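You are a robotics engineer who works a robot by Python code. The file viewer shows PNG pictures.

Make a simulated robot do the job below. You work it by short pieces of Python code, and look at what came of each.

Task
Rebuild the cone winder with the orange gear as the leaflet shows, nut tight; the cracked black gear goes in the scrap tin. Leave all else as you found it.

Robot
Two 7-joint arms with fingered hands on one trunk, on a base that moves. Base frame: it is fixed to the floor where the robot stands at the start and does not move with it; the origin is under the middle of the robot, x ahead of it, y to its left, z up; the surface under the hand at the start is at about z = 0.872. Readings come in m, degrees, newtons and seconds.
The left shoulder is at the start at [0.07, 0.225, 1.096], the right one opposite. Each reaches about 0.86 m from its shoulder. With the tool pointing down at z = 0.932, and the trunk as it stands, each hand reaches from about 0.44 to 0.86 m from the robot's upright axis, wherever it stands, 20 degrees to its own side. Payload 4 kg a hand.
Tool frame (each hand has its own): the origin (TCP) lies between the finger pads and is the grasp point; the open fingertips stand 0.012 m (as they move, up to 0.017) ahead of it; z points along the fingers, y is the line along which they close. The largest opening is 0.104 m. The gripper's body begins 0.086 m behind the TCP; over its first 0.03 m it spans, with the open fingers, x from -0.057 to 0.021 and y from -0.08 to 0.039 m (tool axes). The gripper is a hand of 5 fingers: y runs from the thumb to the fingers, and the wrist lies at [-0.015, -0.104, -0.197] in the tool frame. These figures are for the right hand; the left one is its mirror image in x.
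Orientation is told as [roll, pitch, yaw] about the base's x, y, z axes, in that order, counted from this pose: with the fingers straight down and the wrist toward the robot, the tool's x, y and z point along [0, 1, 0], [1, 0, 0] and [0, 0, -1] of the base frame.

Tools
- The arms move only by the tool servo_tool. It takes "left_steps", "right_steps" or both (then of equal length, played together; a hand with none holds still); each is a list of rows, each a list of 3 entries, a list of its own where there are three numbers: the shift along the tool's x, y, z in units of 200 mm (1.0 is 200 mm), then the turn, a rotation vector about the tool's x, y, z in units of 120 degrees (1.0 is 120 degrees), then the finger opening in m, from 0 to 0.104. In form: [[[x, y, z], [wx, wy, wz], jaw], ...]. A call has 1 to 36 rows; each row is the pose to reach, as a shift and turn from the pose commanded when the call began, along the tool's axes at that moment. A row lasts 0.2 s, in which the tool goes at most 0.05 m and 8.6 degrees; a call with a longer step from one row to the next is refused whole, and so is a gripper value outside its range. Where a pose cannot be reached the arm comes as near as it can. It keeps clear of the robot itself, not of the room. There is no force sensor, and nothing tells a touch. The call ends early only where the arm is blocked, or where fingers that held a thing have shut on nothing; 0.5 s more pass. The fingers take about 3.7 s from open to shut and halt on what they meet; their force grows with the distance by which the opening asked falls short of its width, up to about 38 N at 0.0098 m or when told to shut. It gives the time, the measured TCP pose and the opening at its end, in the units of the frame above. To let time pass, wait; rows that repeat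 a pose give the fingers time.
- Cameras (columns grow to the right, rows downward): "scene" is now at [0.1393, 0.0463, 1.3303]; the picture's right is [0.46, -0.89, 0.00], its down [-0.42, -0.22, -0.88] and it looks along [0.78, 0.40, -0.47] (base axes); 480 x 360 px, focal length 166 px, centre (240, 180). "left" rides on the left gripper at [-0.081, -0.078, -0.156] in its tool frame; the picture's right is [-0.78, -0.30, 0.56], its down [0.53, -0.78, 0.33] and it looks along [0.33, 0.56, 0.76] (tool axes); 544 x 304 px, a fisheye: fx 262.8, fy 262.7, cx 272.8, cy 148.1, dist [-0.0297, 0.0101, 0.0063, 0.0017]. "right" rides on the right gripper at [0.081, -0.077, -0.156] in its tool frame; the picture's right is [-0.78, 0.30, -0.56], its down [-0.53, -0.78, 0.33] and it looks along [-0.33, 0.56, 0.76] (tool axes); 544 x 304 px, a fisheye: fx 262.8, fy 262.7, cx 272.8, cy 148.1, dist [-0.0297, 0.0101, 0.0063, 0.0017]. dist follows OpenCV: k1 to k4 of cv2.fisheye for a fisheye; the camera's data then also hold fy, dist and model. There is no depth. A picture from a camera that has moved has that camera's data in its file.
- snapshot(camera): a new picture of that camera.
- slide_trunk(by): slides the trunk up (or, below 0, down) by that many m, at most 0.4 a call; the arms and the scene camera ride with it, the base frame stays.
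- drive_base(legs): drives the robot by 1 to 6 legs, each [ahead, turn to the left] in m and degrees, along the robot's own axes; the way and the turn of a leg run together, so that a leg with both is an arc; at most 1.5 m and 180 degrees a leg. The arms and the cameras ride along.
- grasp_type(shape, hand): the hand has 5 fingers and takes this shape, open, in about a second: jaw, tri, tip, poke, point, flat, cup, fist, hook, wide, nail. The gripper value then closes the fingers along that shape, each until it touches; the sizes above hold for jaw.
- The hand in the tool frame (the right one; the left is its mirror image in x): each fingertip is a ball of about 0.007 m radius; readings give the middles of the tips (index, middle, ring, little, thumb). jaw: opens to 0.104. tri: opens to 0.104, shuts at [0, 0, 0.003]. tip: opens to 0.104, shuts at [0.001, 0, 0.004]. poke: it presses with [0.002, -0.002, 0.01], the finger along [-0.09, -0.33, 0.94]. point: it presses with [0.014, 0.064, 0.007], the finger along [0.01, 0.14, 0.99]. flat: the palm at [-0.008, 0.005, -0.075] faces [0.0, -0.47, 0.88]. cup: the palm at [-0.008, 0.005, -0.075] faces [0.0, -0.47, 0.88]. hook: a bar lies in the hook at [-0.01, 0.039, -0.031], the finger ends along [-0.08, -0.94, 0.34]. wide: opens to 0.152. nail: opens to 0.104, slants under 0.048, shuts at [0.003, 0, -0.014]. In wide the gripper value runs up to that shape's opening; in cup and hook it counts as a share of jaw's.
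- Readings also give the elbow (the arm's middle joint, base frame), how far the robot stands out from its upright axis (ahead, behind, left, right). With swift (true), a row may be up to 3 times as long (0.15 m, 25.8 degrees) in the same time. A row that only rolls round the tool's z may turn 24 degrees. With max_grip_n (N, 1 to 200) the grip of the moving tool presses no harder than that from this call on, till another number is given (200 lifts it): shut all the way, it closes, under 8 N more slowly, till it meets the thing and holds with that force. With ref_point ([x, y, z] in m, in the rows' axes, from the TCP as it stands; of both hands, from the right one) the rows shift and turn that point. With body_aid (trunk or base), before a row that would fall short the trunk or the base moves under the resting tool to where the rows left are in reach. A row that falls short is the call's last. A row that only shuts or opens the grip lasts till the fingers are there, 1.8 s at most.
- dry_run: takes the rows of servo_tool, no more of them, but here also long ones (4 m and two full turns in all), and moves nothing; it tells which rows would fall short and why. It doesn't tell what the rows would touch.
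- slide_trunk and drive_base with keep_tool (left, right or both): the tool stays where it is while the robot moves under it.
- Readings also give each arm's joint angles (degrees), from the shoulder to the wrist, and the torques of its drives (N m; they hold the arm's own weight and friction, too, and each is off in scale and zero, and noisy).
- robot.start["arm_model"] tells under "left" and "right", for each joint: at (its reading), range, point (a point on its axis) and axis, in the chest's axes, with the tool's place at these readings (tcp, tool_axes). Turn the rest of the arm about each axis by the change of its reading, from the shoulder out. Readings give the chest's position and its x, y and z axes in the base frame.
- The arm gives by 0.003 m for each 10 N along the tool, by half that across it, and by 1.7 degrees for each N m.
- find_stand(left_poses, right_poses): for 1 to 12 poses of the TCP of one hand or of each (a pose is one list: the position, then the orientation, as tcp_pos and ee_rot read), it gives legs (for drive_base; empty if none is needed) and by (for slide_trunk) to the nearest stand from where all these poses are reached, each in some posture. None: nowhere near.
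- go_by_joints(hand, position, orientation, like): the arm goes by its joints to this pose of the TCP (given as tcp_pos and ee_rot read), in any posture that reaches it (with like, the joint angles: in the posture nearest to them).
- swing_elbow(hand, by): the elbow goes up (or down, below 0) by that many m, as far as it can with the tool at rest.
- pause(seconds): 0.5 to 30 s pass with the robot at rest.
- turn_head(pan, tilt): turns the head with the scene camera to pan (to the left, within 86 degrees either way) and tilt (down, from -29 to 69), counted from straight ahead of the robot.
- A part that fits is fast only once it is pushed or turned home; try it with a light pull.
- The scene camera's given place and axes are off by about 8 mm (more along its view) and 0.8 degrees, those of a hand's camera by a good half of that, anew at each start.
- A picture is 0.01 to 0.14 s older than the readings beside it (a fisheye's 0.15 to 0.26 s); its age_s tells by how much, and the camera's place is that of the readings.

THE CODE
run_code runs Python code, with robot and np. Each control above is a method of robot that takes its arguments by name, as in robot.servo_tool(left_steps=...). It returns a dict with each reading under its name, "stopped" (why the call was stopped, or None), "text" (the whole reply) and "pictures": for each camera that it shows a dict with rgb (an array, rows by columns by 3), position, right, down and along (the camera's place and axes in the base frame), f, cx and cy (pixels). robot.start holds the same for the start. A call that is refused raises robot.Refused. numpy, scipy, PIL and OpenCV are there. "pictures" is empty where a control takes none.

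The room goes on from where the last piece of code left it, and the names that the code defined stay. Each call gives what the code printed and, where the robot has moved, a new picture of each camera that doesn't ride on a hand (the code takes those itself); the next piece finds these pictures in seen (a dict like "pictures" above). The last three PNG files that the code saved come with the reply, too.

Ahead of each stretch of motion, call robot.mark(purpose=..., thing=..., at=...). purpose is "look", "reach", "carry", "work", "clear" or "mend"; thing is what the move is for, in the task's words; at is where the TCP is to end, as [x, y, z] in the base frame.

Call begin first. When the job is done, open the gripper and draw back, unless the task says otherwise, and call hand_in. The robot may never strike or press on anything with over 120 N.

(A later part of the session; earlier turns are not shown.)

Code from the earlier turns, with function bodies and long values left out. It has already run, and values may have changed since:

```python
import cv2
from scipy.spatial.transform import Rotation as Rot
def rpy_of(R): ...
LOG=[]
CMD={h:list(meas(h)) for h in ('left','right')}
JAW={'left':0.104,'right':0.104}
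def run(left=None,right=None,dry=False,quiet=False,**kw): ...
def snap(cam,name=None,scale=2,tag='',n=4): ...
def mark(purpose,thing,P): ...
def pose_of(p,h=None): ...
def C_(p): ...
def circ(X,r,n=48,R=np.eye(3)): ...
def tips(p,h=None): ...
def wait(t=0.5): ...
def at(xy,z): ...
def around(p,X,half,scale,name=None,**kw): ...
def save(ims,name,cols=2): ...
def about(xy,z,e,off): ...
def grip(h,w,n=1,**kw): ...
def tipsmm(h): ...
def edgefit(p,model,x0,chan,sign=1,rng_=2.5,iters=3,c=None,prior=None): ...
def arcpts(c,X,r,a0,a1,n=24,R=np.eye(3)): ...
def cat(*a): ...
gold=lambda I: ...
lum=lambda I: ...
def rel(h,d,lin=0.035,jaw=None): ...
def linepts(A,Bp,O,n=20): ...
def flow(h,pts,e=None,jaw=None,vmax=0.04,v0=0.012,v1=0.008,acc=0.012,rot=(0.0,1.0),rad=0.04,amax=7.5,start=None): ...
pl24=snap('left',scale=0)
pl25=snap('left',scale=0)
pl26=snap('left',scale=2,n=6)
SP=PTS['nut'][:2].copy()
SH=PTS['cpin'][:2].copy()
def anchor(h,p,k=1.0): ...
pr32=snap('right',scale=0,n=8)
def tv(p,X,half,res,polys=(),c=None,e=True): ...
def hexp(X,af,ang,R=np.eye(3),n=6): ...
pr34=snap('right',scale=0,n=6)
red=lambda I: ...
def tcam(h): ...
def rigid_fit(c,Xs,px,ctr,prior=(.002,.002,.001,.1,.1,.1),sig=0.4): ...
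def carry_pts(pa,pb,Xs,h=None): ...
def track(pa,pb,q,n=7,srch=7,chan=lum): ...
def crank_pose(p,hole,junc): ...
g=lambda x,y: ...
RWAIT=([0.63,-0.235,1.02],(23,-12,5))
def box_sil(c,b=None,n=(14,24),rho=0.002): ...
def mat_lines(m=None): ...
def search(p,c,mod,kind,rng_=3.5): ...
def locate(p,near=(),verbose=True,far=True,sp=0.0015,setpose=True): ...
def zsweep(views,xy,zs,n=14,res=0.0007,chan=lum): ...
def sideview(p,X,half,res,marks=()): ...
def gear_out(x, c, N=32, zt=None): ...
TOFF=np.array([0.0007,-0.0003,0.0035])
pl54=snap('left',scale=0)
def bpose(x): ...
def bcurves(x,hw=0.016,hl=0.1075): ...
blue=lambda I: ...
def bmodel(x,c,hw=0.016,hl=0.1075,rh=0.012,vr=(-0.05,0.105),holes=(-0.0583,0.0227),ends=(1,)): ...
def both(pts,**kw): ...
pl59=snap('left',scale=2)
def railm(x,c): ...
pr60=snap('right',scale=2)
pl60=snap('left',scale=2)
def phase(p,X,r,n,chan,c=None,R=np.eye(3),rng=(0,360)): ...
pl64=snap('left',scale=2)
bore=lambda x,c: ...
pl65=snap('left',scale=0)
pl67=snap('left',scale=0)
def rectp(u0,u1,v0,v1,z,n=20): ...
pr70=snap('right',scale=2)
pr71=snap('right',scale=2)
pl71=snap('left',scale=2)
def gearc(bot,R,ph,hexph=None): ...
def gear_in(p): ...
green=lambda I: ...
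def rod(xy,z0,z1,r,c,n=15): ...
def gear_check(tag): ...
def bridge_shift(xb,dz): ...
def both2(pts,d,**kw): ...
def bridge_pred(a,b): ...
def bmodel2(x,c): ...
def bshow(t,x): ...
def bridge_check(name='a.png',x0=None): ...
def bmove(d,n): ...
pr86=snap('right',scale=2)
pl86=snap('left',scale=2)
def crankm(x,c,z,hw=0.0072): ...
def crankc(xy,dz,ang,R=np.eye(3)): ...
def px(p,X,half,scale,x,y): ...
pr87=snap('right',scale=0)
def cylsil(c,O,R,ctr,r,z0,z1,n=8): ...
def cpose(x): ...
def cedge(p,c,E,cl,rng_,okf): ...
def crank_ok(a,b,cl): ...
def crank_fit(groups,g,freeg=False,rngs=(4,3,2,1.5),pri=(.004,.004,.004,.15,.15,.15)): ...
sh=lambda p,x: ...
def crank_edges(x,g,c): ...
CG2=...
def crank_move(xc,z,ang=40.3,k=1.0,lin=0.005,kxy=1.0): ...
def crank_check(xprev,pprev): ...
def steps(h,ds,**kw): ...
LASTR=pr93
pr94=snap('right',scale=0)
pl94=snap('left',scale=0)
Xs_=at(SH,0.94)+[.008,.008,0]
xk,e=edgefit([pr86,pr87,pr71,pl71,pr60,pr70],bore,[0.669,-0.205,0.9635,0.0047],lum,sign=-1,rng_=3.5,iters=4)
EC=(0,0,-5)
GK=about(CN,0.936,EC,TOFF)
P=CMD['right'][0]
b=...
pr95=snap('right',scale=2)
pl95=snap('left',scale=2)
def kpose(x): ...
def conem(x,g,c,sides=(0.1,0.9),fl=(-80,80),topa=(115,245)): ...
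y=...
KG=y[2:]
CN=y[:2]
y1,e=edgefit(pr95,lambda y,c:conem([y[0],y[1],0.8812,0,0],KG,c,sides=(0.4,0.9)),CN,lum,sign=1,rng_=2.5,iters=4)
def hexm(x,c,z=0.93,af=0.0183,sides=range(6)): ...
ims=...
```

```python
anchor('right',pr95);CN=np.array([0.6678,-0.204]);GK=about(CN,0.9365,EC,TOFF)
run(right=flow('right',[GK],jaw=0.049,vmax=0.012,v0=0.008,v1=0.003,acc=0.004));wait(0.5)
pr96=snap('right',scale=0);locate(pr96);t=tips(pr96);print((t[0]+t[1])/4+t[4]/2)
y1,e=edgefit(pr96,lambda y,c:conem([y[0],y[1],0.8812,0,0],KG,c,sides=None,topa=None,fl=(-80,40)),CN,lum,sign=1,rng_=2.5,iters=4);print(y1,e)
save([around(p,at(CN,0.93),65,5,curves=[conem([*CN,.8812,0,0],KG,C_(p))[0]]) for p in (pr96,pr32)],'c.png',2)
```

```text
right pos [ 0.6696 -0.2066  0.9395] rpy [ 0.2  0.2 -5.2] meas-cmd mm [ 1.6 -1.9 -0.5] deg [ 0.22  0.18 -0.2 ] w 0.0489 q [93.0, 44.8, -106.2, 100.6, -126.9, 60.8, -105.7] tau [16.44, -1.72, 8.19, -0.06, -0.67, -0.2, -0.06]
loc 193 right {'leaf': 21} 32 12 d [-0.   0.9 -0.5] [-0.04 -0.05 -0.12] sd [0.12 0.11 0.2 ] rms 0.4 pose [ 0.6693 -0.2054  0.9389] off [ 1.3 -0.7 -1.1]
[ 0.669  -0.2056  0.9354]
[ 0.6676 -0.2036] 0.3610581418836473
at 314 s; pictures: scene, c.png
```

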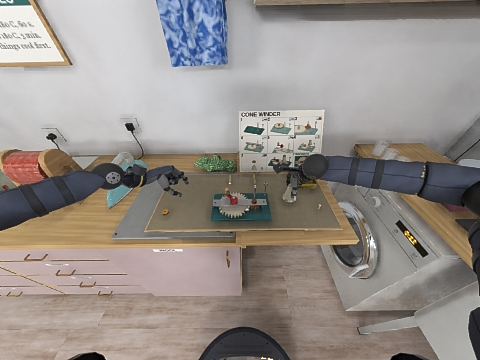

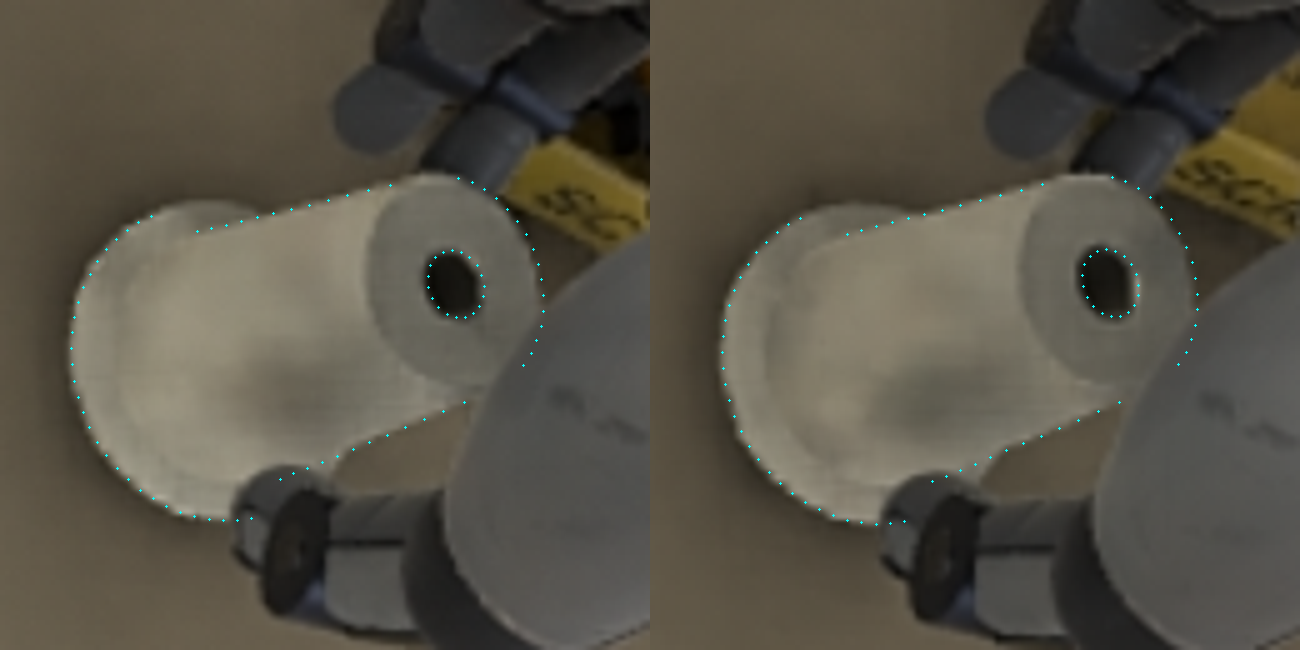

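```python
P=CMD['right'][0]+[-0.0011,0.0014,0];R=CMD['right'][1]
run(right=[(P,R,0.044),(P,R,0.044),(P,R,0.0),(P,R,0.0)],max_grip_n=7.9);print(tipsmm('right'))
def cone_fit(ps,x0,**kw):
    x,e=edgefit(ps,lambda x,c:conem(x,KG,c,sides=None,topa=(200,250),fl=(-80,35)) if np.linalg.norm(c['position']-x0[:3])<0.28 else conem(x,KG,c,**kw),x0,lum,sign=1,rng_=4,iters=4,prior=[.004,.004,.0015,.1,.1])
    print('cone bottom',x[:3],'tilt',np.round(np.degrees(x[3:]),1),'top',kpose(x)[0]+kpose(x)[1][:,2]*KG[0],round(e,2));return x
pr97=snap('right',scale=0);locate(pr97);xk=cone_fit([pr97],np.array([*CN,.8812,0,0]))
mark('carry','cone',[*SP,0.978])
run(right=flow('right',[P+[0,0,0.05]],vmax=0.02,v0=0.005,v1=0.015,acc=0.006),max_grip_n=9);wait(0.5)
pr98=snap('right',scale=0);locate(pr98);xk2=cone_fit([pr98],np.r_[carry_pts(pr97,pr98,xk[:3])[0],xk[3:]]);print(tipsmm('right'))
save([around(p,x[:3]+[0,0,.05],65,5,curves=[conem(x,KG,C_(p))[0]]) for p,x in ((pr97,xk),(pr98,xk2))],'c.png',2)
```

```text
right pos [ 0.6671 -0.2055  0.9404] rpy [ 0.2  0.2 -5.2] meas-cmd mm [ 0.1 -2.1  0.4] deg [ 0.22  0.18 -0.2 ] w 0.026 q [93.1, 44.8, -106.2, 100.9, -127.0, 61.1, -105.5] tau [16.73, -0.83, 8.68, -0.2, -0.7, -0.18, -0.03]
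[[9.2, 19.0, 3.9], [-8.9, 19.2, 4.1], [0.3, -22.0, 3.2]]
loc 194 right {'leaf': 21} 31 12 d [ 0.6  0.9 -0. ] [-0.05 -0.07 -0.17] sd [0.12 0.11 0.21] rms 0.43 pose [ 0.668  -0.2042  0.9398] off [ 1.  -0.9 -0.2]
cone bottom [ 0.6654 -0.2037  0.8813] tilt [-0.5  0.1] top [ 0.6655 -0.203   0.9634] 0.21
right pos [ 0.6671 -0.204   0.9909] rpy [ 0.2  0.2 -5.2] meas-cmd mm [ 0.1 -0.7  0.9] deg [ 0.22  0.18 -0.2 ] w 0.026 q [97.9, 45.8, -103.7, 102.3, -121.2, 65.1, -109.1] tau [17.75, -1.1, 8.78, -0.28, -0.63, -0.14, -0.06]
loc 195 right {'leaf': 24} 33 15 d [ 0.3 -0.3 -0.7] [-0.03  0.   -0.08] sd [0.15 0.15 0.23] rms 0.34 pose [ 0.6673 -0.2048  0.9895] off [ 0.3 -1.5 -0.5]
cone bottom [ 0.6645 -0.2044  0.9307] tilt [-0.3  0.2] top [ 0.6649 -0.204   1.0128] 0.24
[[9.2, 19.0, 3.9], [-8.9, 19.2, 4.1], [0.3, -22.0, 3.2]]
at 318 s; pictures: scene, c.png
```

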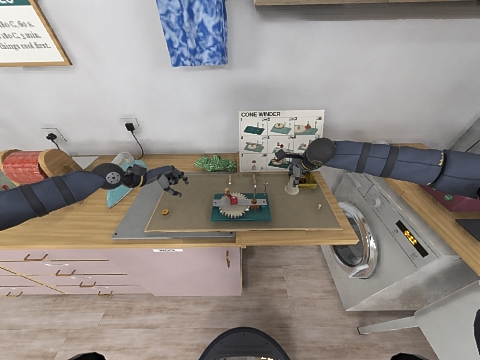

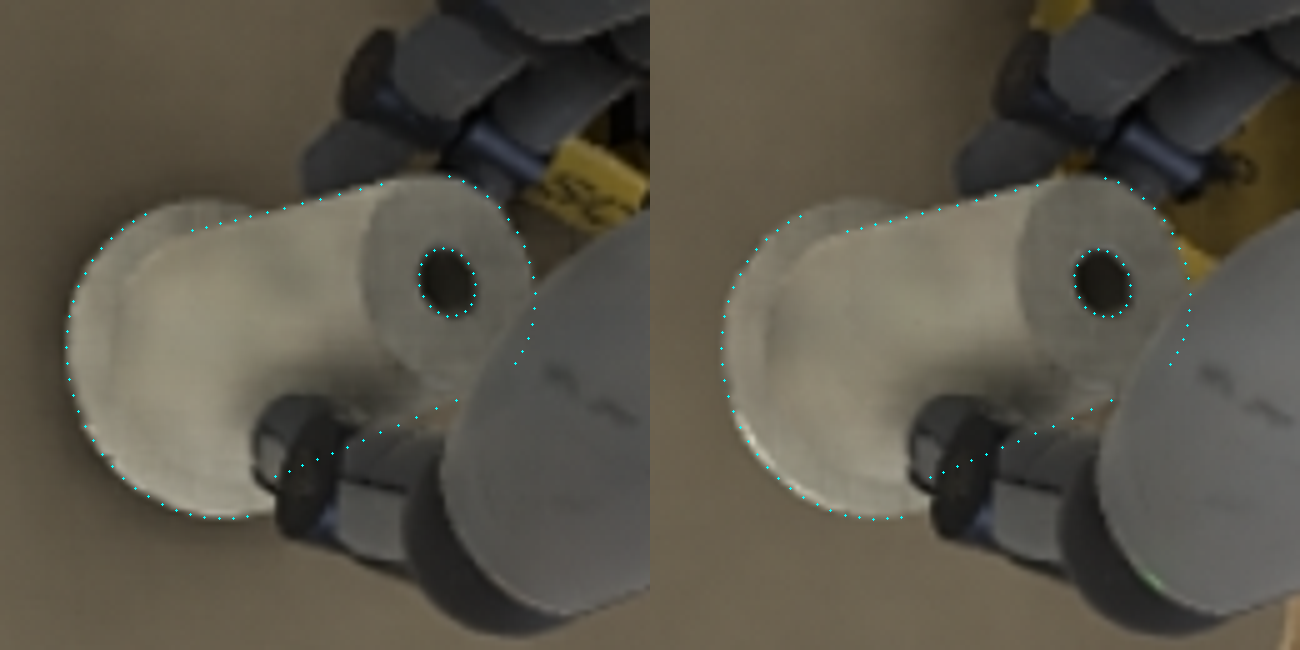

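```python
Pt,Rt_=pr98['pose'];KB=Rt_.T@(xk2[:3]-Pt);print(KB)
EC2=(0,0,-30.5);G=about(SP,1.019,EC2,KB);P=CMD['right'][0]
b=flow('right',[P+[0,0.005,0.085],G+[0.008,-0.03,0.018],G+[0,0,0.016],G],EC2,vmax=0.032,v0=0.014,v1=0.005,rot=(0.15,0.85),rad=0.045,acc=0.007);print(len(b))
run(right=b,max_grip_n=9);wait(0.6)
def cone_check(xprev,pprev,both=True):
    a=snap('right',scale=0);locate(a);b=snap('left',scale=0);locate(b,verbose=False)
    O,R=kpose(xprev);O2=carry_pts(pprev,a,O)[0];R2=a['pose'][1]@pprev['pose'][1].T@R;x0=np.array([*O2,-R2[1,2],R2[0,2]]);print('pred',O2,np.round(np.degrees(x0[3:]),1),tipsmm('right'))
    x=cone_fit([a],x0)
    save([around(a,x[:3]+[0,0,.05],65,5,curves=[conem(x,KG,C_(a))[0]]),cv2.resize(around(b,x[:3]+[0,0,.025],46,7,curves=[conem(x,KG,C_(b))[0],circ(x[:3],.014,16)],pts=[at(SP,1.012)]),(650,650))],'c.png',2);return a,b,x
pr99,pl99,xk=cone_check(xk2,pr98)
```

```text
[ 0.     -0.0026  0.0588]
10
right pos [ 0.6304 -0.0525  1.0788] rpy [ -0.1   0.1 -30.7] meas-cmd mm [ 2.8 -1.6  1. ] deg [-0.04  0.14 -0.2 ] w 0.026 q [107.0, 17.1, -98.7, 95.1, -109.5, 95.8, -74.2] tau [17.32, -0.07, 8.17, -1.69, -0.9, 0.14, -0.13]
loc 196 right {'leaf': 31} 42 27 d [-0.9  0.7 -0.1] [-0.04 -0.02  0.01] sd [0.26 0.27 0.29] rms 0.52 pose [ 0.6298 -0.052   1.0784] off [ 2.3 -1.1  0.6]
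pred [ 0.6274 -0.0507  1.0196] [-0.4  0.5] [[9.2, 19.0, 3.9], [-8.9, 19.2, 4.1], [0.3, -22.0, 3.2]]
cone bottom [ 0.6278 -0.0502  1.0198] tilt [-0.3  0.2] top [ 0.6282 -0.0497  1.1019] 0.42
at 321 s; pictures: scene, c.png
```

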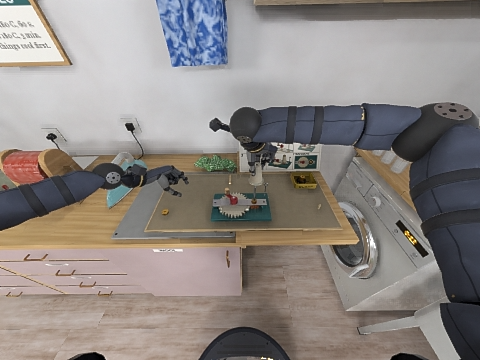

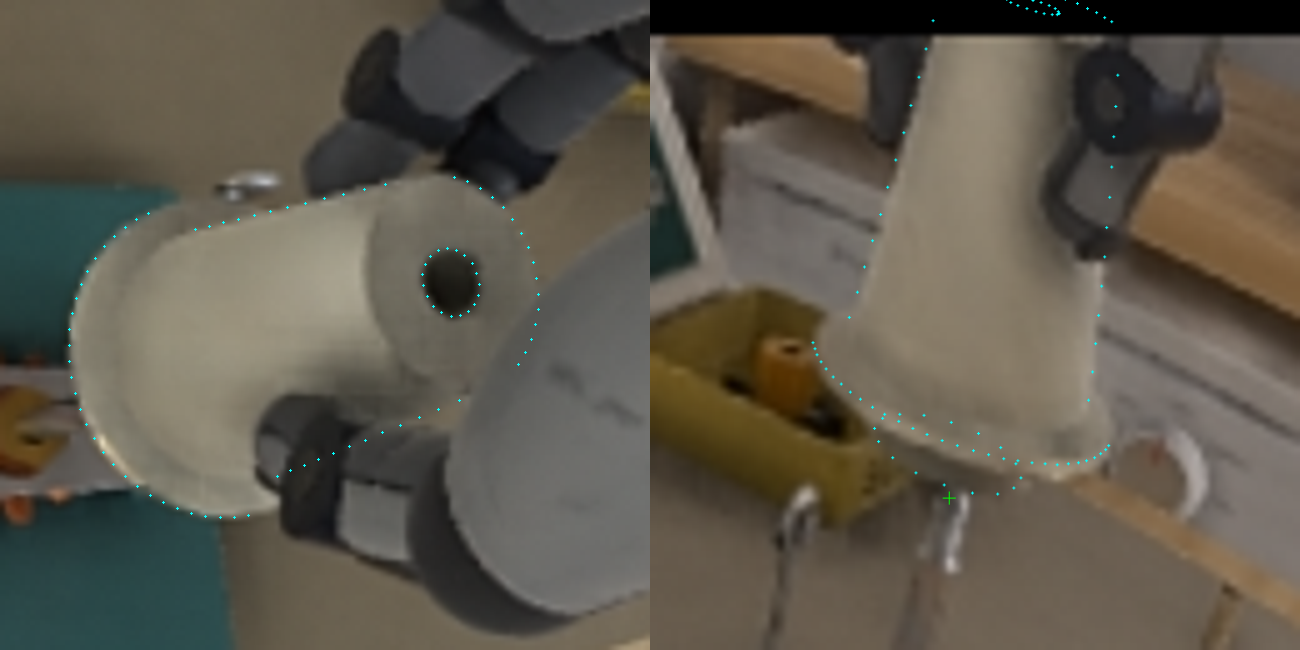

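```python
steps('right',[(-1.2,0.5,-4),(-2,0.7,-8),(-2,0.7,-12),(-2,0.7,-14.5)],max_grip_n=9);wait(0.5)
pr100,pl100,xk=cone_check(xk,pr99)
```

```text
right pos [ 0.6273 -0.0519  1.0659] rpy [ -0.1   0.1 -30.7] meas-cmd mm [ 1.8 -1.7  2.6] deg [-0.04  0.14 -0.2 ] w 0.026 q [105.8, 17.2, -99.5, 96.1, -110.6, 95.1, -72.7] tau [18.42, 0.09, 8.01, -1.41, -0.8, 0.27, -0.12]
loc 198 right {'leaf': 28} 34 27 d [-0.3  0.4 -1.4] [-0.03 -0.01 -0.03] sd [0.25 0.25 0.29] rms 0.33 pose [ 0.6273 -0.0514  1.0637] off [ 1.8 -1.2  0.4]
pred [ 0.6254 -0.0496  1.0051] [-0.3  0.2] [[9.2, 19.0, 3.9], [-8.9, 19.2, 4.1], [0.3, -22.0, 3.2]]
cone bottom [ 0.6254 -0.0497  1.0051] tilt [-0.5  0.2] top [ 0.6257 -0.049   1.0872] 0.34
at 323 s; pictures: scene, c.png
```

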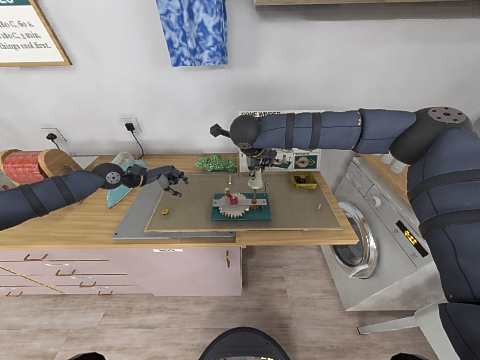

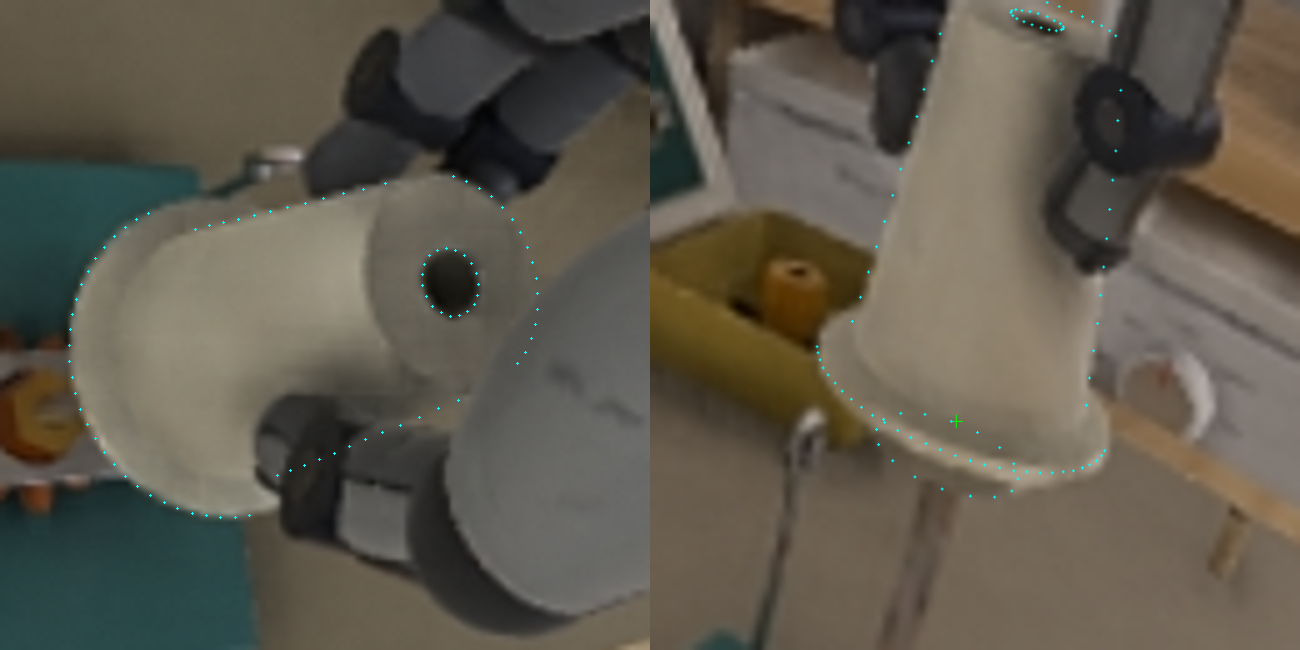

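```python
run(right=rel('right',[0,0,-0.018],lin=0.0036),max_grip_n=9);wait(0.5)
pr101,pl101,xk=cone_check(xk,pr100)
```

```text
right pos [ 0.6266 -0.0499  1.0467] rpy [ -0.1   0.1 -30.7] meas-cmd mm [1.1 0.3 1.4] deg [-0.04  0.14 -0.2 ] w 0.026 q [104.3, 17.1, -100.6, 96.5, -112.0, 94.2, -71.5] tau [17.93, -0.58, 7.92, -1.55, -0.73, 0.28, -0.11]
loc 200 right {'leaf': 27} 38 27 d [-0.5  0.1 -0.2] [ 0.02 -0.03 -0.04] sd [0.23 0.24 0.29] rms 0.44 pose [ 0.627  -0.0508  1.0468] off [ 1.5 -0.6  1.5]
pred [ 0.6251 -0.049   0.9881] [-0.5  0.2] [[9.2, 19.0, 3.9], [-8.9, 19.2, 4.1], [0.3, -22.0, 3.2]]
cone bottom [ 0.6249 -0.0491  0.9874] tilt [-0.   0.5] top [ 0.6256 -0.0491  1.0695] 0.33
at 325 s; pictures: scene, c.png
```

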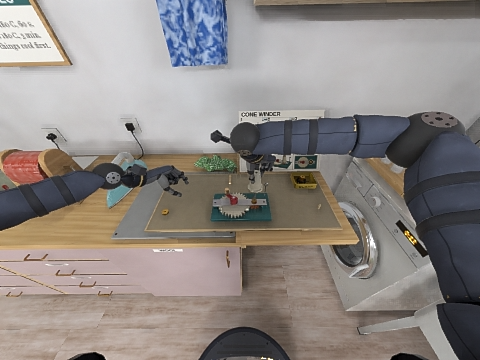

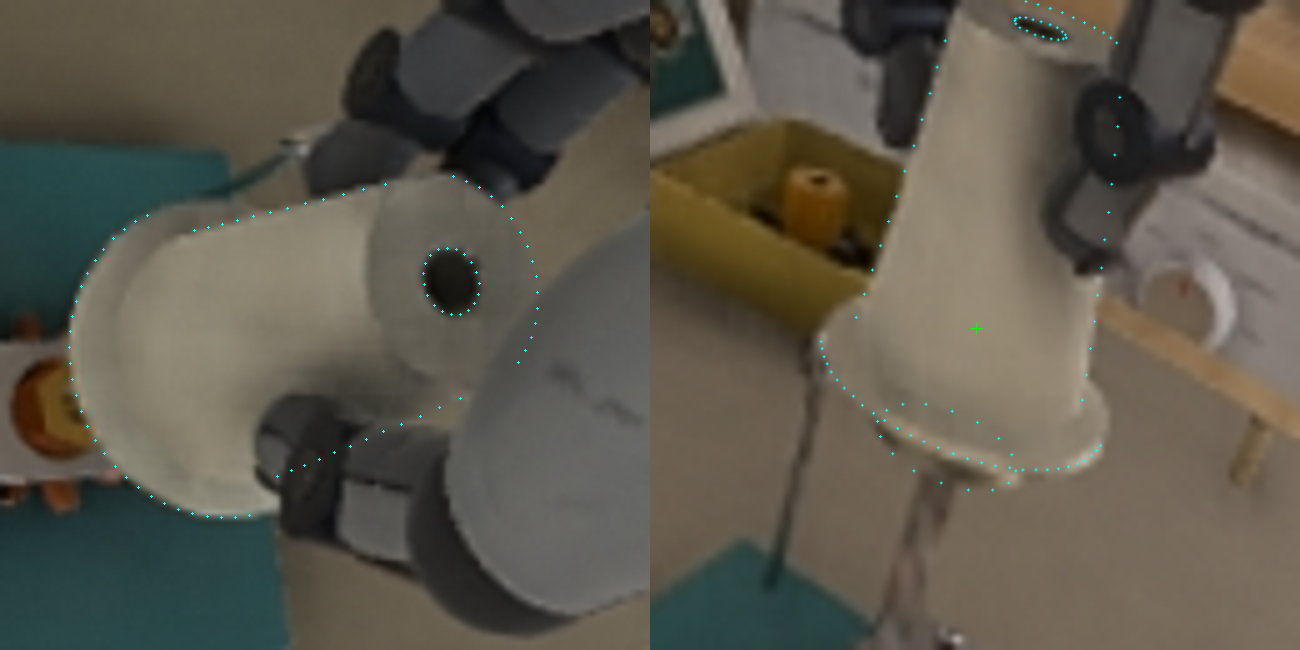

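```python
P=CMD['right'][0]
run(right=flow('right',[P+[0,-0.0004,-0.0545]],vmax=0.009,v0=0.005,v1=0.003,acc=0.003),max_grip_n=9);wait(0.5)
pr102,pl102,xk=cone_check(xk,pr101)
```

```text
right pos [ 0.626  -0.0507  0.9926] rpy [ -0.1   0.1 -30.7] meas-cmd mm [ 0.5 -0.1  1.8] deg [-0.04  0.14 -0.2 ] w 0.026 q [99.4, 16.5, -104.3, 96.9, -117.0, 90.9, -67.8] tau [17.94, 0.24, 7.68, -0.78, -1.0, 0.39, -0.15]
loc 202 right {'leaf': 20} 42 29 d [ 0.4  0.4 -0.9] [-0.06 -0.08 -0.06] sd [0.15 0.21 0.24] rms 0.4 pose [ 0.6271 -0.0513  0.9911] off [ 1.5 -0.7  0.3]
pred [ 0.625  -0.0497  0.9318] [-0.   0.5] [[9.2, 19.0, 3.9], [-8.9, 19.2, 4.1], [1.0, -21.4, 3.5]]
cone bottom [ 0.6253 -0.0483  0.9335] tilt [ 0.2 -0.3] top [ 0.6249 -0.0486  1.0156] 0.7
at 327 s; pictures: scene, c.png
```

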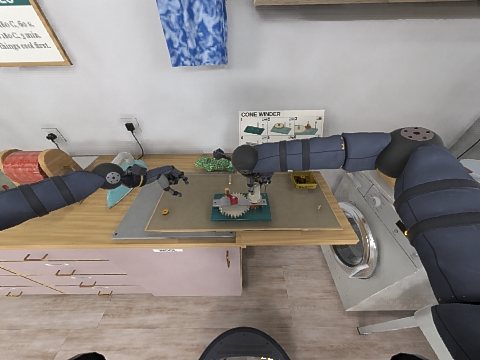

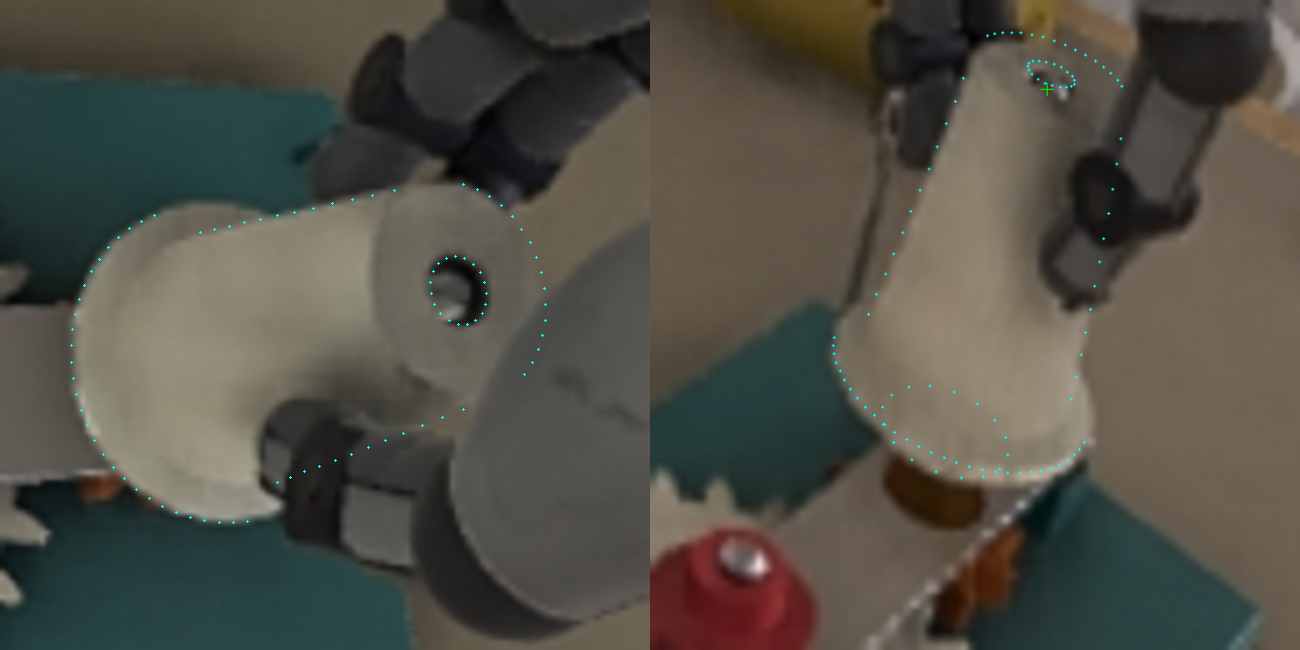

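```python
steps('right',[(0,0,-2),(0,0,-4),(0,0,-6)],max_grip_n=9);wait(0.5)
xk=np.array([*SP,0.932,0,0])
pr103,pl103,xk=cone_check(xk,pr102)
def cone_z(b,z0):
    z,e=edgefit(b,lambda x,c:cat(arcpts(c,at(SP,x[0]+KG[4]),KG[3],-70,10,24),arcpts(c,at(SP,x[0]+KG[0]),KG[1],190,240,12)),[z0],lum,sign=1,rng_=5);return z,e
print(cone_z(pl102,0.932),cone_z(pl103,0.927))
```

```text
right pos [ 0.6268 -0.0512  0.9867] rpy [  0.    0.  -30.7] meas-cmd mm [ 1.2 -0.6  1.9] deg [-0.   0.  -0.2] w 0.0254 q [99.0, 16.5, -104.5, 96.9, -117.4, 90.6, -67.6] tau [16.41, -0.73, 6.67, -0.97, -0.47, 0.32, -0.11]
loc 204 right {'leaf': 20} 44 29 d [-0.2  0.8 -0.2] [-0.06 -0.05 -0.05] sd [0.14 0.2  0.24] rms 0.4 pose [ 0.6269 -0.0513  0.987 ] off [ 1.3 -0.6  2.2]
pred [ 0.6252 -0.0496  0.9279] [ 0.  -0.2] [[9.2, 19.0, 3.9], [-8.9, 19.2, 4.1], [1.0, -21.4, 3.5]]
cone bottom [ 0.625  -0.0496  0.9205] tilt [4.9 2.1] top [ 0.6279 -0.0566  1.0022] 0.6
(array([0.9303]), 0.6001453642337299) (array([0.9274]), 0.32406924891407335)
at 329 s; pictures: scene, c.png
```

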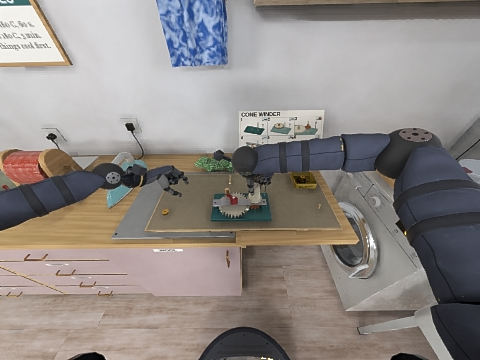

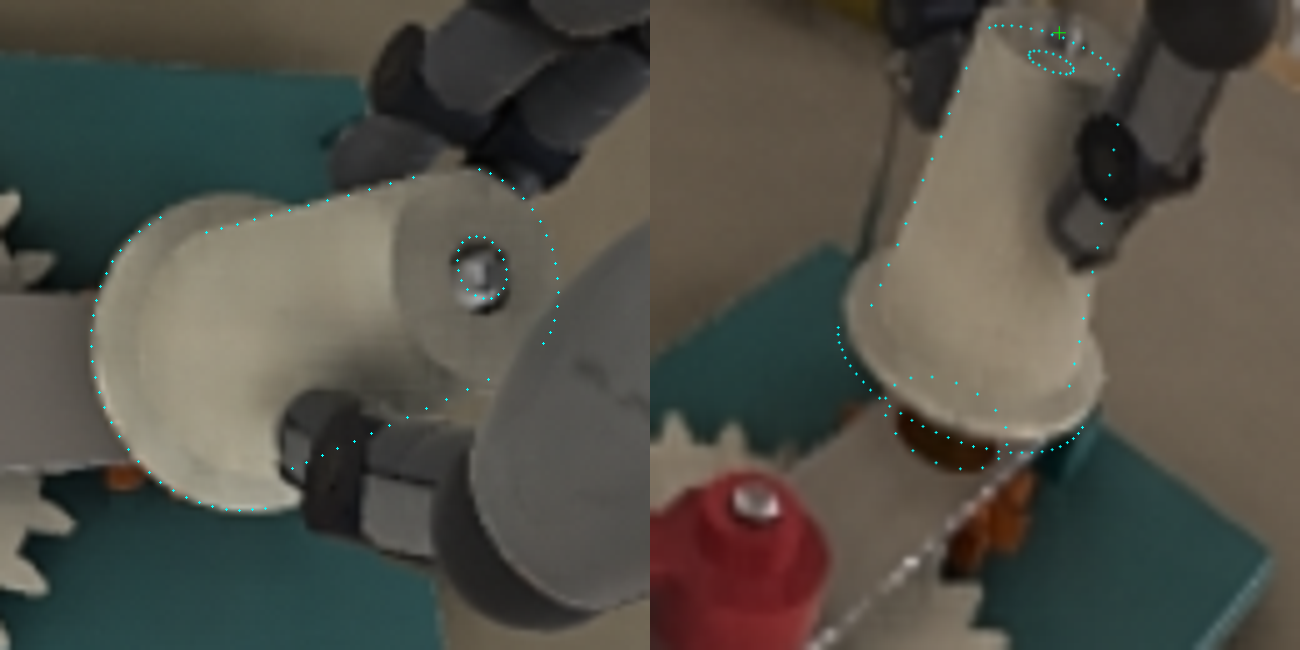

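```python
def twist(h,xy,da,dz=0,step=3):
    P,R=CMD[h];off=LASTR['pose'][0]-LASTR['cmd'][h][0];C=at(xy,P[2])-[off[0],off[1],0];n=max(1,int(np.ceil(abs(da)/step)));out=[]
    for i in range(1,n+1):
        Z=Rot.from_euler('z',da*i/n,degrees=True).as_matrix();out.append((C+Z@(P-C)+[0,0,dz*i/n],Z@R,JAW[h]))
    return out
def cone_check2(z0):
    a=snap('right',scale=0);locate(a);b=snap('left',scale=0);locate(b,verbose=False)
    z,e=cone_z(b,z0);print('cone bottom z',z,round(e,2),'hand-based',a['pose'][0][2]-0.059,tipsmm('right'),'big',phase(b,at(SH,0.9105),[.059,.061],30,green,rng=(144,216)))
    x=[*SP,z[0],0,0]
    save([around(a,at(SP,0.975),65,5,curves=[conem(x,KG,C_(a))[0]]),cv2.resize(around(b,at(SP,0.96),46,7),(650,650))],'c.png',2);return a,b
LASTR=pr103
mark('work','cone',[*SP,0.978])
run(right=twist('right',SP,8,-0.0005),max_grip_n=9);wait(0.5)
pr104,pl104=cone_check2(0.927);LASTR=pr104
```

```text
right pos [ 0.627  -0.0506  0.9853] rpy [  0.   -0.1 -22.5] meas-cmd mm [ 1.3 -0.2  1. ] deg [-0.04 -0.09  0.  ] w 0.0254 q [99.2, 18.9, -105.2, 99.6, -119.6, 85.7, -73.4] tau [17.84, 0.28, 7.72, -0.85, -0.88, 0.19, -0.1]
loc 206 right {'leaf': 27} 43 30 d [-0.2  0.  -1.1] [-0.01  0.01 -0.12] sd [0.13 0.2  0.24] rms 0.46 pose [ 0.6271 -0.0509  0.984 ] off [ 1.3 -0.5 -0.3]
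cone bottom z [0.9239] 0.55 hand-based 0.9249648036172387 [[9.2, 19.0, 3.9], [-8.9, 19.2, 4.1], [0.2, -21.4, 2.4]] big (4.27, 40.2)
at 330 s; pictures: scene, c.png
```

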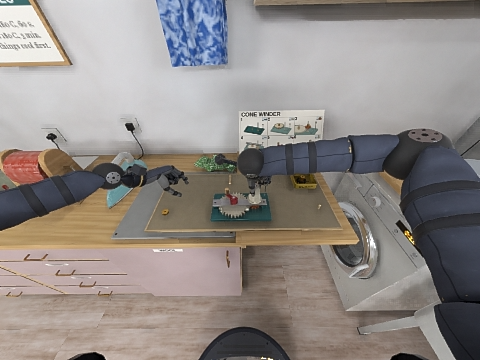

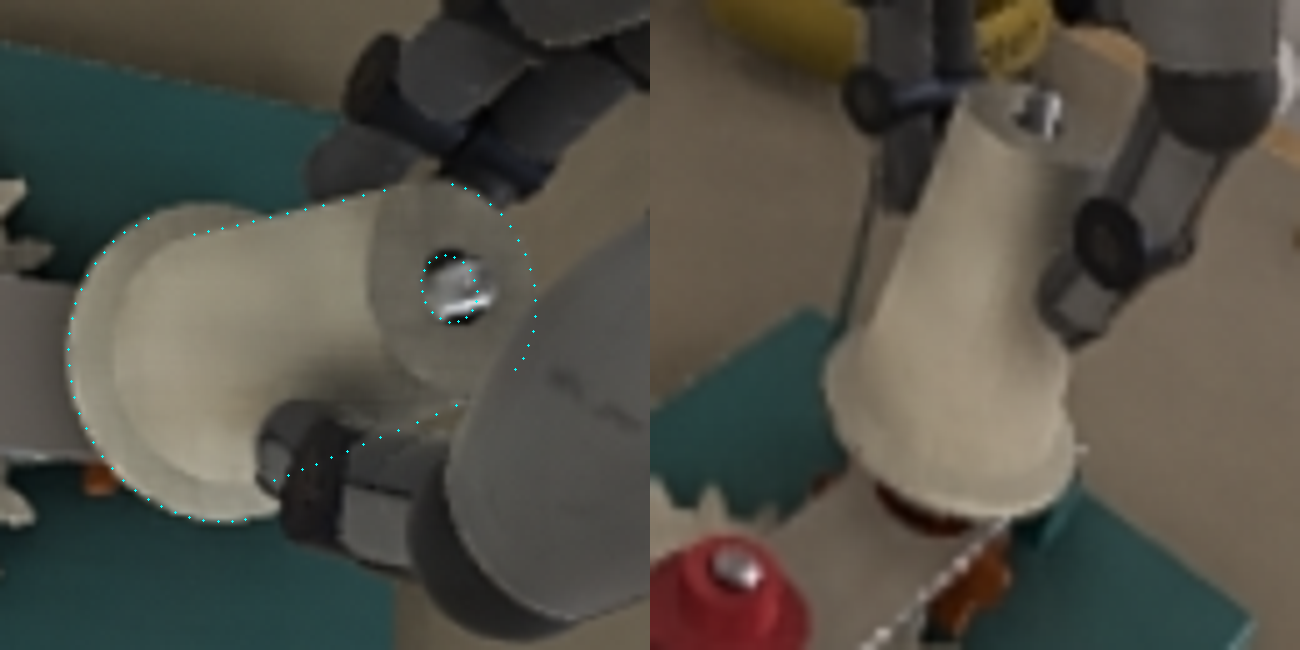

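```python
steps('right',[(0,0,-2),(0,0,-4),(0,0,-6),(0,0,-6.5)],max_grip_n=9);wait(0.5)
pr105,pl105=cone_check2(0.920);LASTR=pr105
```

```text
right pos [ 0.6262 -0.0509  0.9802] rpy [ -0.   -0.1 -22.4] meas-cmd mm [ 0.5 -0.5  2.4] deg [-0.04 -0.09  0.1 ] w 0.0248 q [98.7, 18.9, -105.5, 99.5, -120.1, 85.3, -73.3] tau [17.91, 0.61, 7.09, -2.55, -1.16, 0.62, -0.16]
loc 208 right {'leaf': 26} 39 29 d [ 0.3 -0.3 -0. ] [-0.    0.03 -0.09] sd [0.14 0.2  0.25] rms 0.42 pose [ 0.6274 -0.0511  0.9788] off [ 1.6 -0.7  1. ]
cone bottom z [0.9188] 0.29 hand-based 0.9198240620933646 [[9.2, 19.0, 3.9], [-8.9, 19.2, 4.1], [0.0, -21.8, 3.2]] big (4.21, 35.2)
at 332 s; pictures: scene, c.png
```

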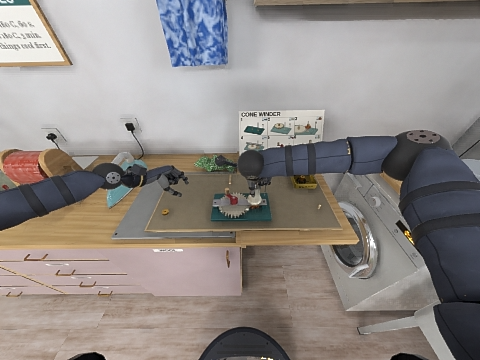

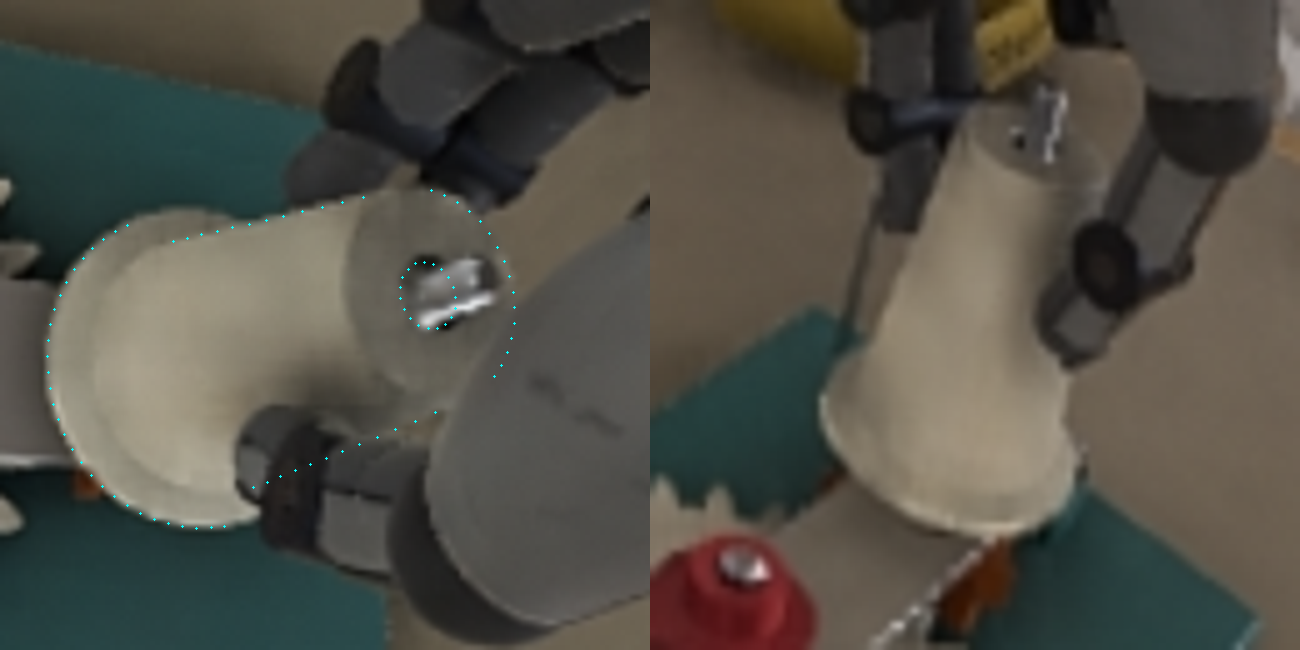

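```python
mark('clear','cone',RWAIT[0])
grip('right',0.05)
pr106,pl106=cone_check2(0.920)
NT=np.array([0.602,0.310])
ps=[pl24,pl25,pl54,pl59,pl64,pl65,pl67,pl26]
for p in ps:
    if not p.get('pose'): locate(p)
save([around(p,at(NT,0.886),30,6,curves=[circ(at(NT,0.8902),.0128,24),circ(at(NT,0.8812),.0128,12)]) for p in ps],'a.png',4)
ps2=[p for p in LOG if p['cam']=='right' and 60<p['id']<80];print([(p['id'],np.round(pose_of(p)[0],3).tolist()) for p in ps2])
```

```text
right pos [ 0.6273 -0.0508  0.9806] rpy [ -0.   -0.1 -22.4] meas-cmd mm [ 1.5 -0.4  2.8] deg [-0.04 -0.09  0.1 ] w 0.0492 q [98.6, 18.9, -105.5, 99.5, -120.2, 85.3, -73.2] tau [18.34, -0.73, 8.12, -0.83, -0.72, 0.24, -0.01]
loc 210 right {'leaf': 26} 39 27 d [-0.2 -0.4 -0.9] [-0.01  0.01 -0.12] sd [0.13 0.19 0.24] rms 0.39 pose [ 0.6276 -0.0515  0.9781] off [ 1.9 -1.1  0.3]
cone bottom z [0.9173] 0.42 hand-based 0.9191389961929002 [[9.2, 32.8, 3.7], [-9.0, 32.0, 3.8], [-0.3, -33.5, 3.6]] big (4.0, 38.8)
[(66, [0.568, -0.28, 1.088]), (70, [0.627, -0.047, 1.042]), (72, [0.624, -0.051, 0.978]), (73, [0.624, -0.051, 0.978]), (75, [0.625, -0.05, 1.007]), (77, [0.668, -0.205, 0.945]), (79, [0.668, -0.205, 0.939])]
at 334 s; pictures: scene, c.png, a.png
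```

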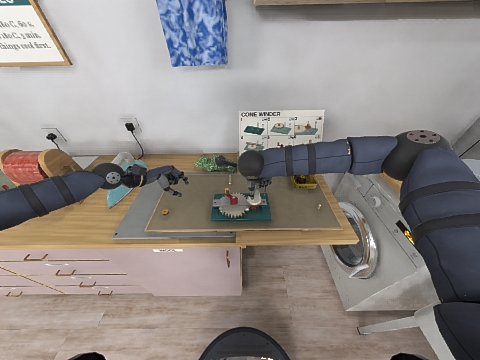

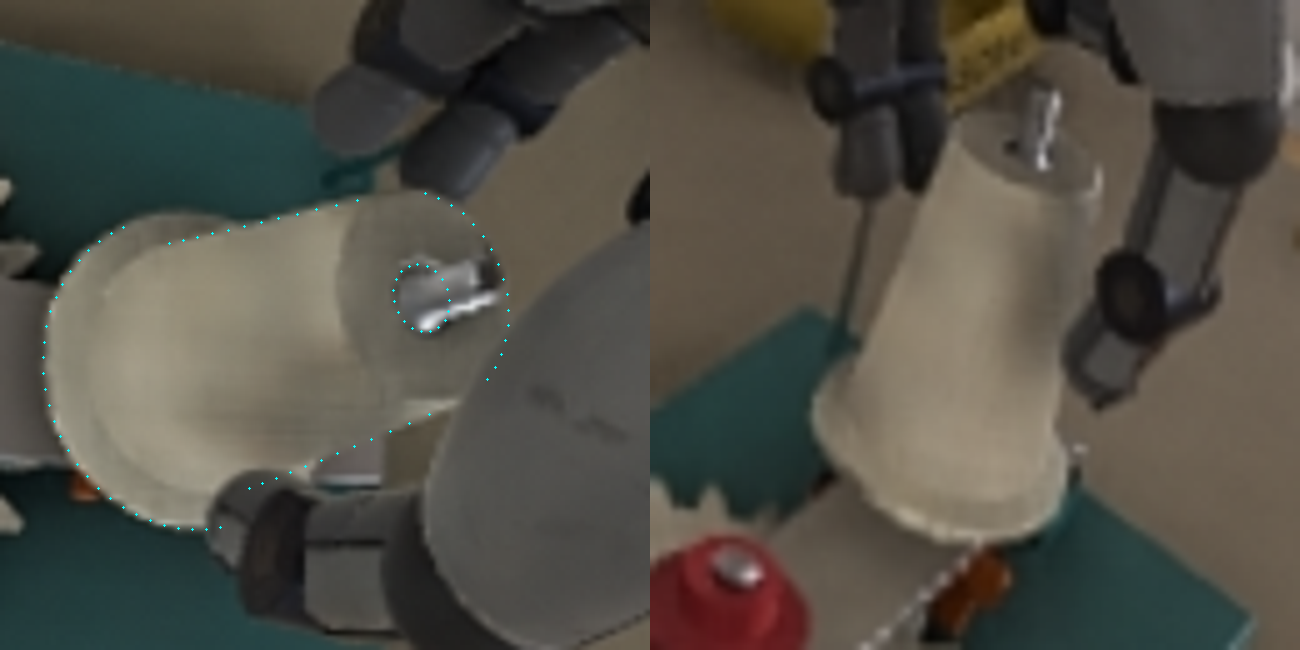

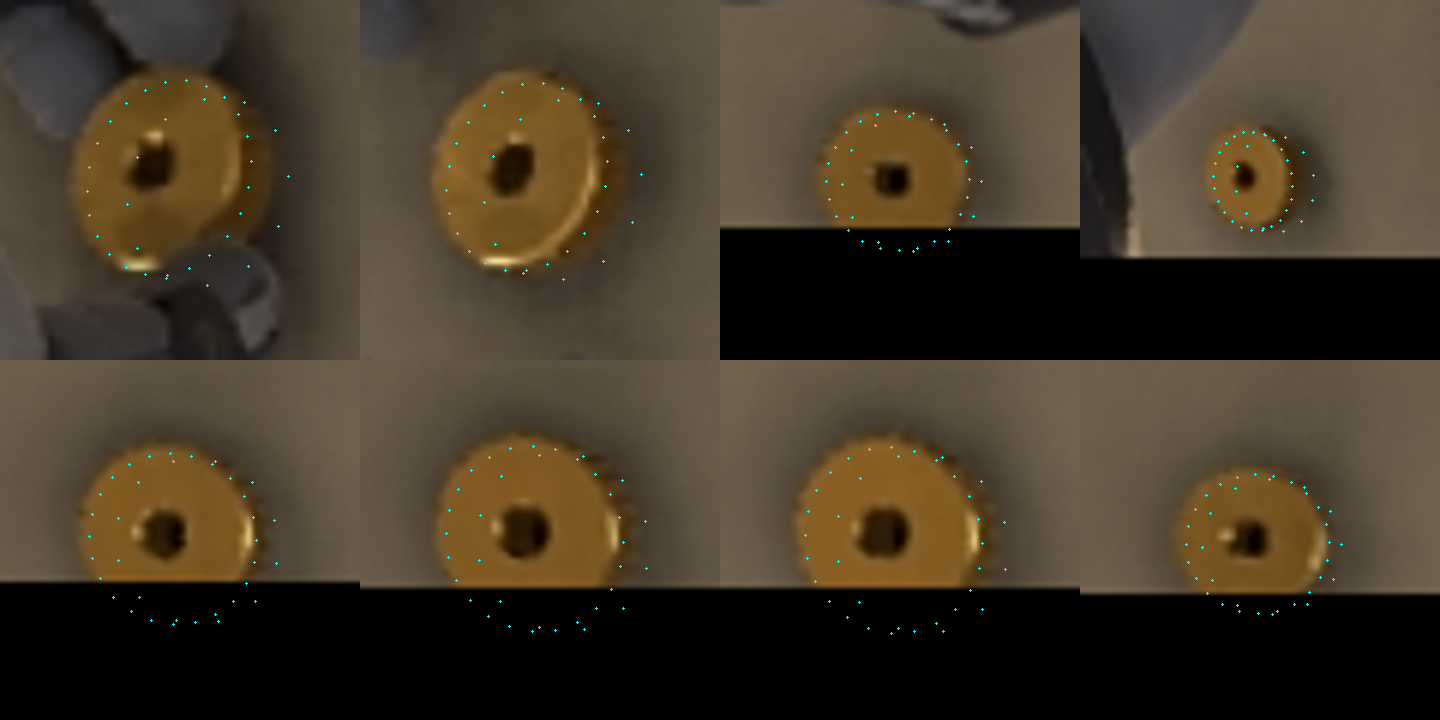

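```python
xn,e=edgefit([pl25,pl54,pl59,pl64,pl65,pl67],lambda x,c:arcpts(c,x[:3],x[3],-180,180,20),[0.6025,0.311,0.891,0.0035],lambda I:I[...,0],sign=-1,rng_=2.5,iters=4);print('hole',xn,e)
nutm=lambda x,c:cat(arcpts(c,x[:3],x[3],95,265,24),arcpts(c,at(x[:2],x[4]),x[3],-80,80,24))
xn2,e=edgefit([pl25,pl59],nutm,[*xn[:3],0.013,0.8817],gold,sign=1,rng_=2.5,iters=4,prior=[.01,.01,.01,.01,.001]);print('rim',xn2,e)
p72=LOG[72];print(p72['id'],p72.get('pose'))
if not p72.get('pose'): locate(p72)
ims=[around(p,at(SP,0.975),65,4,curves=[conem([*SP,0.918,0,0],KG,C_(p))[0]]) for p in (p72,pr106)]+[around(pl25,xn[:3],26,10,curves=[nutm(xn2,C_(pl25))[0]])]
save(ims,'a.png',3)
print(tips(pl24),pl24['pose'][0],pl24['left_fingertips'])
for p in LOG:
    if p['cam']=='left' and 50<p['id']<72: print(p['id'],np.round(pose_of(p)[0],4),np.round(rpy_of(pose_of(p)[1])),np.round(np.array(p['left_fingertips'])[[0,1,4]]*1000,1).tolist())
```

```text
hole [0.6022 0.3095 0.8934 0.0034] 0.37082517098814094
rim [0.6029 0.31   0.8923 0.0134 0.8869] 0.5479060926355456
72 None
loc 72 right {'leaf': 31} 39 22 d [0.5 1.1 1.7] [0.03 0.05 0.01] sd [0.12 0.2  0.25] rms 0.41 pose [ 0.6247 -0.0496  0.9795] off [ 0.4 -0.1  1. ]
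[array([0.6195, 0.2979, 0.8891]), array([0.623 , 0.3138, 0.89  ]), array([0.5953, 0.3358, 0.9506]), array([0.5976, 0.3461, 0.9574]), array([0.5802, 0.3126, 0.8908])] [0.5992 0.3094 0.8928] [[-0.0079, 0.022, 0.0038], [0.0084, 0.0227, 0.0028], [0.0252, -0.0083, -0.0578], [0.0357, -0.0078, -0.0646], [-0.0001, -0.0193, 0.002]]
52 [ 0.6268 -0.0483  1.012 ] [   0.    0. -108.] [[-9.0, 17.5, 4.1], [8.8, 17.1, 3.1], [-0.2, -17.1, 2.7]]
53 [ 0.6246 -0.0501  1.0131] [-0. -0. 48.] [[-8.8, 17.7, 3.7], [8.2, 16.5, 4.4], [0.7, -16.9, 2.9]]
54 [ 0.6255 -0.0482  1.0116] [   0.    0. -108.] [[-8.8, 17.7, 3.7], [9.2, 17.5, 3.0], [0.5, -15.7, 2.7]]
55 [ 0.6257 -0.0487  1.0144] [-0. -0. 48.] [[-9.3, 14.5, 3.1], [8.0, 15.8, 3.6], [1.4, -19.0, 2.7]]
56 [ 0.6252 -0.0475  1.0134] [   0.   -0. -108.] [[-9.6, 18.1, 3.7], [9.5, 19.2, 3.9], [-0.8, -16.5, 1.7]]
57 [ 0.6244 -0.0504  1.0143] [-0. -0. 48.] [[-9.5, 15.9, 4.2], [9.3, 17.6, 2.9], [-0.1, -17.3, 2.1]]
58 [ 0.6234 -0.0474  1.0133] [  -0.   -0. -110.] [[-8.9, 16.7, 4.3], [9.0, 18.6, 4.1], [0.3, -16.8, 2.5]]
59 [ 0.6254 -0.0503  1.0147] [-0. -0. 50.] [[-8.8, 16.1, 4.4], [7.5, 17.5, 3.6], [0.7, -16.4, 2.4]]
60 [ 0.6238 -0.0473  1.0139] [   0.   -0. -110.] [[-9.1, 18.3, 4.5], [9.7, 19.5, 4.6], [-0.5, -17.1, 2.6]]
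61 [ 0.6243 -0.0509  1.0156] [ 0. -0. 50.] [[-7.9, 16.9, 3.9], [8.0, 18.5, 4.2], [-0.9, -18.0, 2.8]]
62 [ 0.6233 -0.0477  1.0145] [  -0.   -0. -110.] [[-9.3, 17.3, 4.0], [9.1, 19.2, 3.2], [-0.1, -16.6, 3.6]]
63 [ 0.625  -0.0506  1.0175] [-0.  0. 50.] [[-9.1, 16.0, 4.2], [9.2, 17.5, 3.8], [1.5, -17.6, 2.4]]
64 [ 0.626  -0.0499  1.0166] [ 0.  0. 50.] [[-9.1, 16.0, 4.2], [9.2, 17.5, 3.8], [-0.1, -18.3, 2.4]]
65 [ 0.625  -0.0496  1.0256] [ 0. -0. 50.] [[-9.1, 16.0, 4.2], [9.2, 17.5, 3.8], [-0.1, -18.3, 2.4]]
67 [0.5972 0.3108 0.898 ] [ -0.   0. -10.] [[-8.4, 15.5, 4.7], [9.2, 17.5, 3.8], [-0.1, -18.1, 2.1]]
68 [0.5986 0.3102 0.8927] [ -0.  -0. -10.] [[-7.9, 22.0, 3.8], [8.4, 22.7, 2.8], [-0.1, -19.3, 2.0]]
69 [0.5984 0.3107 0.9015] [ -0.   0. -10.] [[-9.4, 31.7, 4.4], [9.3, 32.2, 3.3], [-0.3, -33.6, 3.1]]
71 [0.6419 0.2364 0.987 ] [-25.  -3. -15.] [[-9.6, 37.6, 4.2], [9.5, 37.9, 4.0], [0.0, -38.2, 3.3]]
at 334 s; pictures: a.png
```

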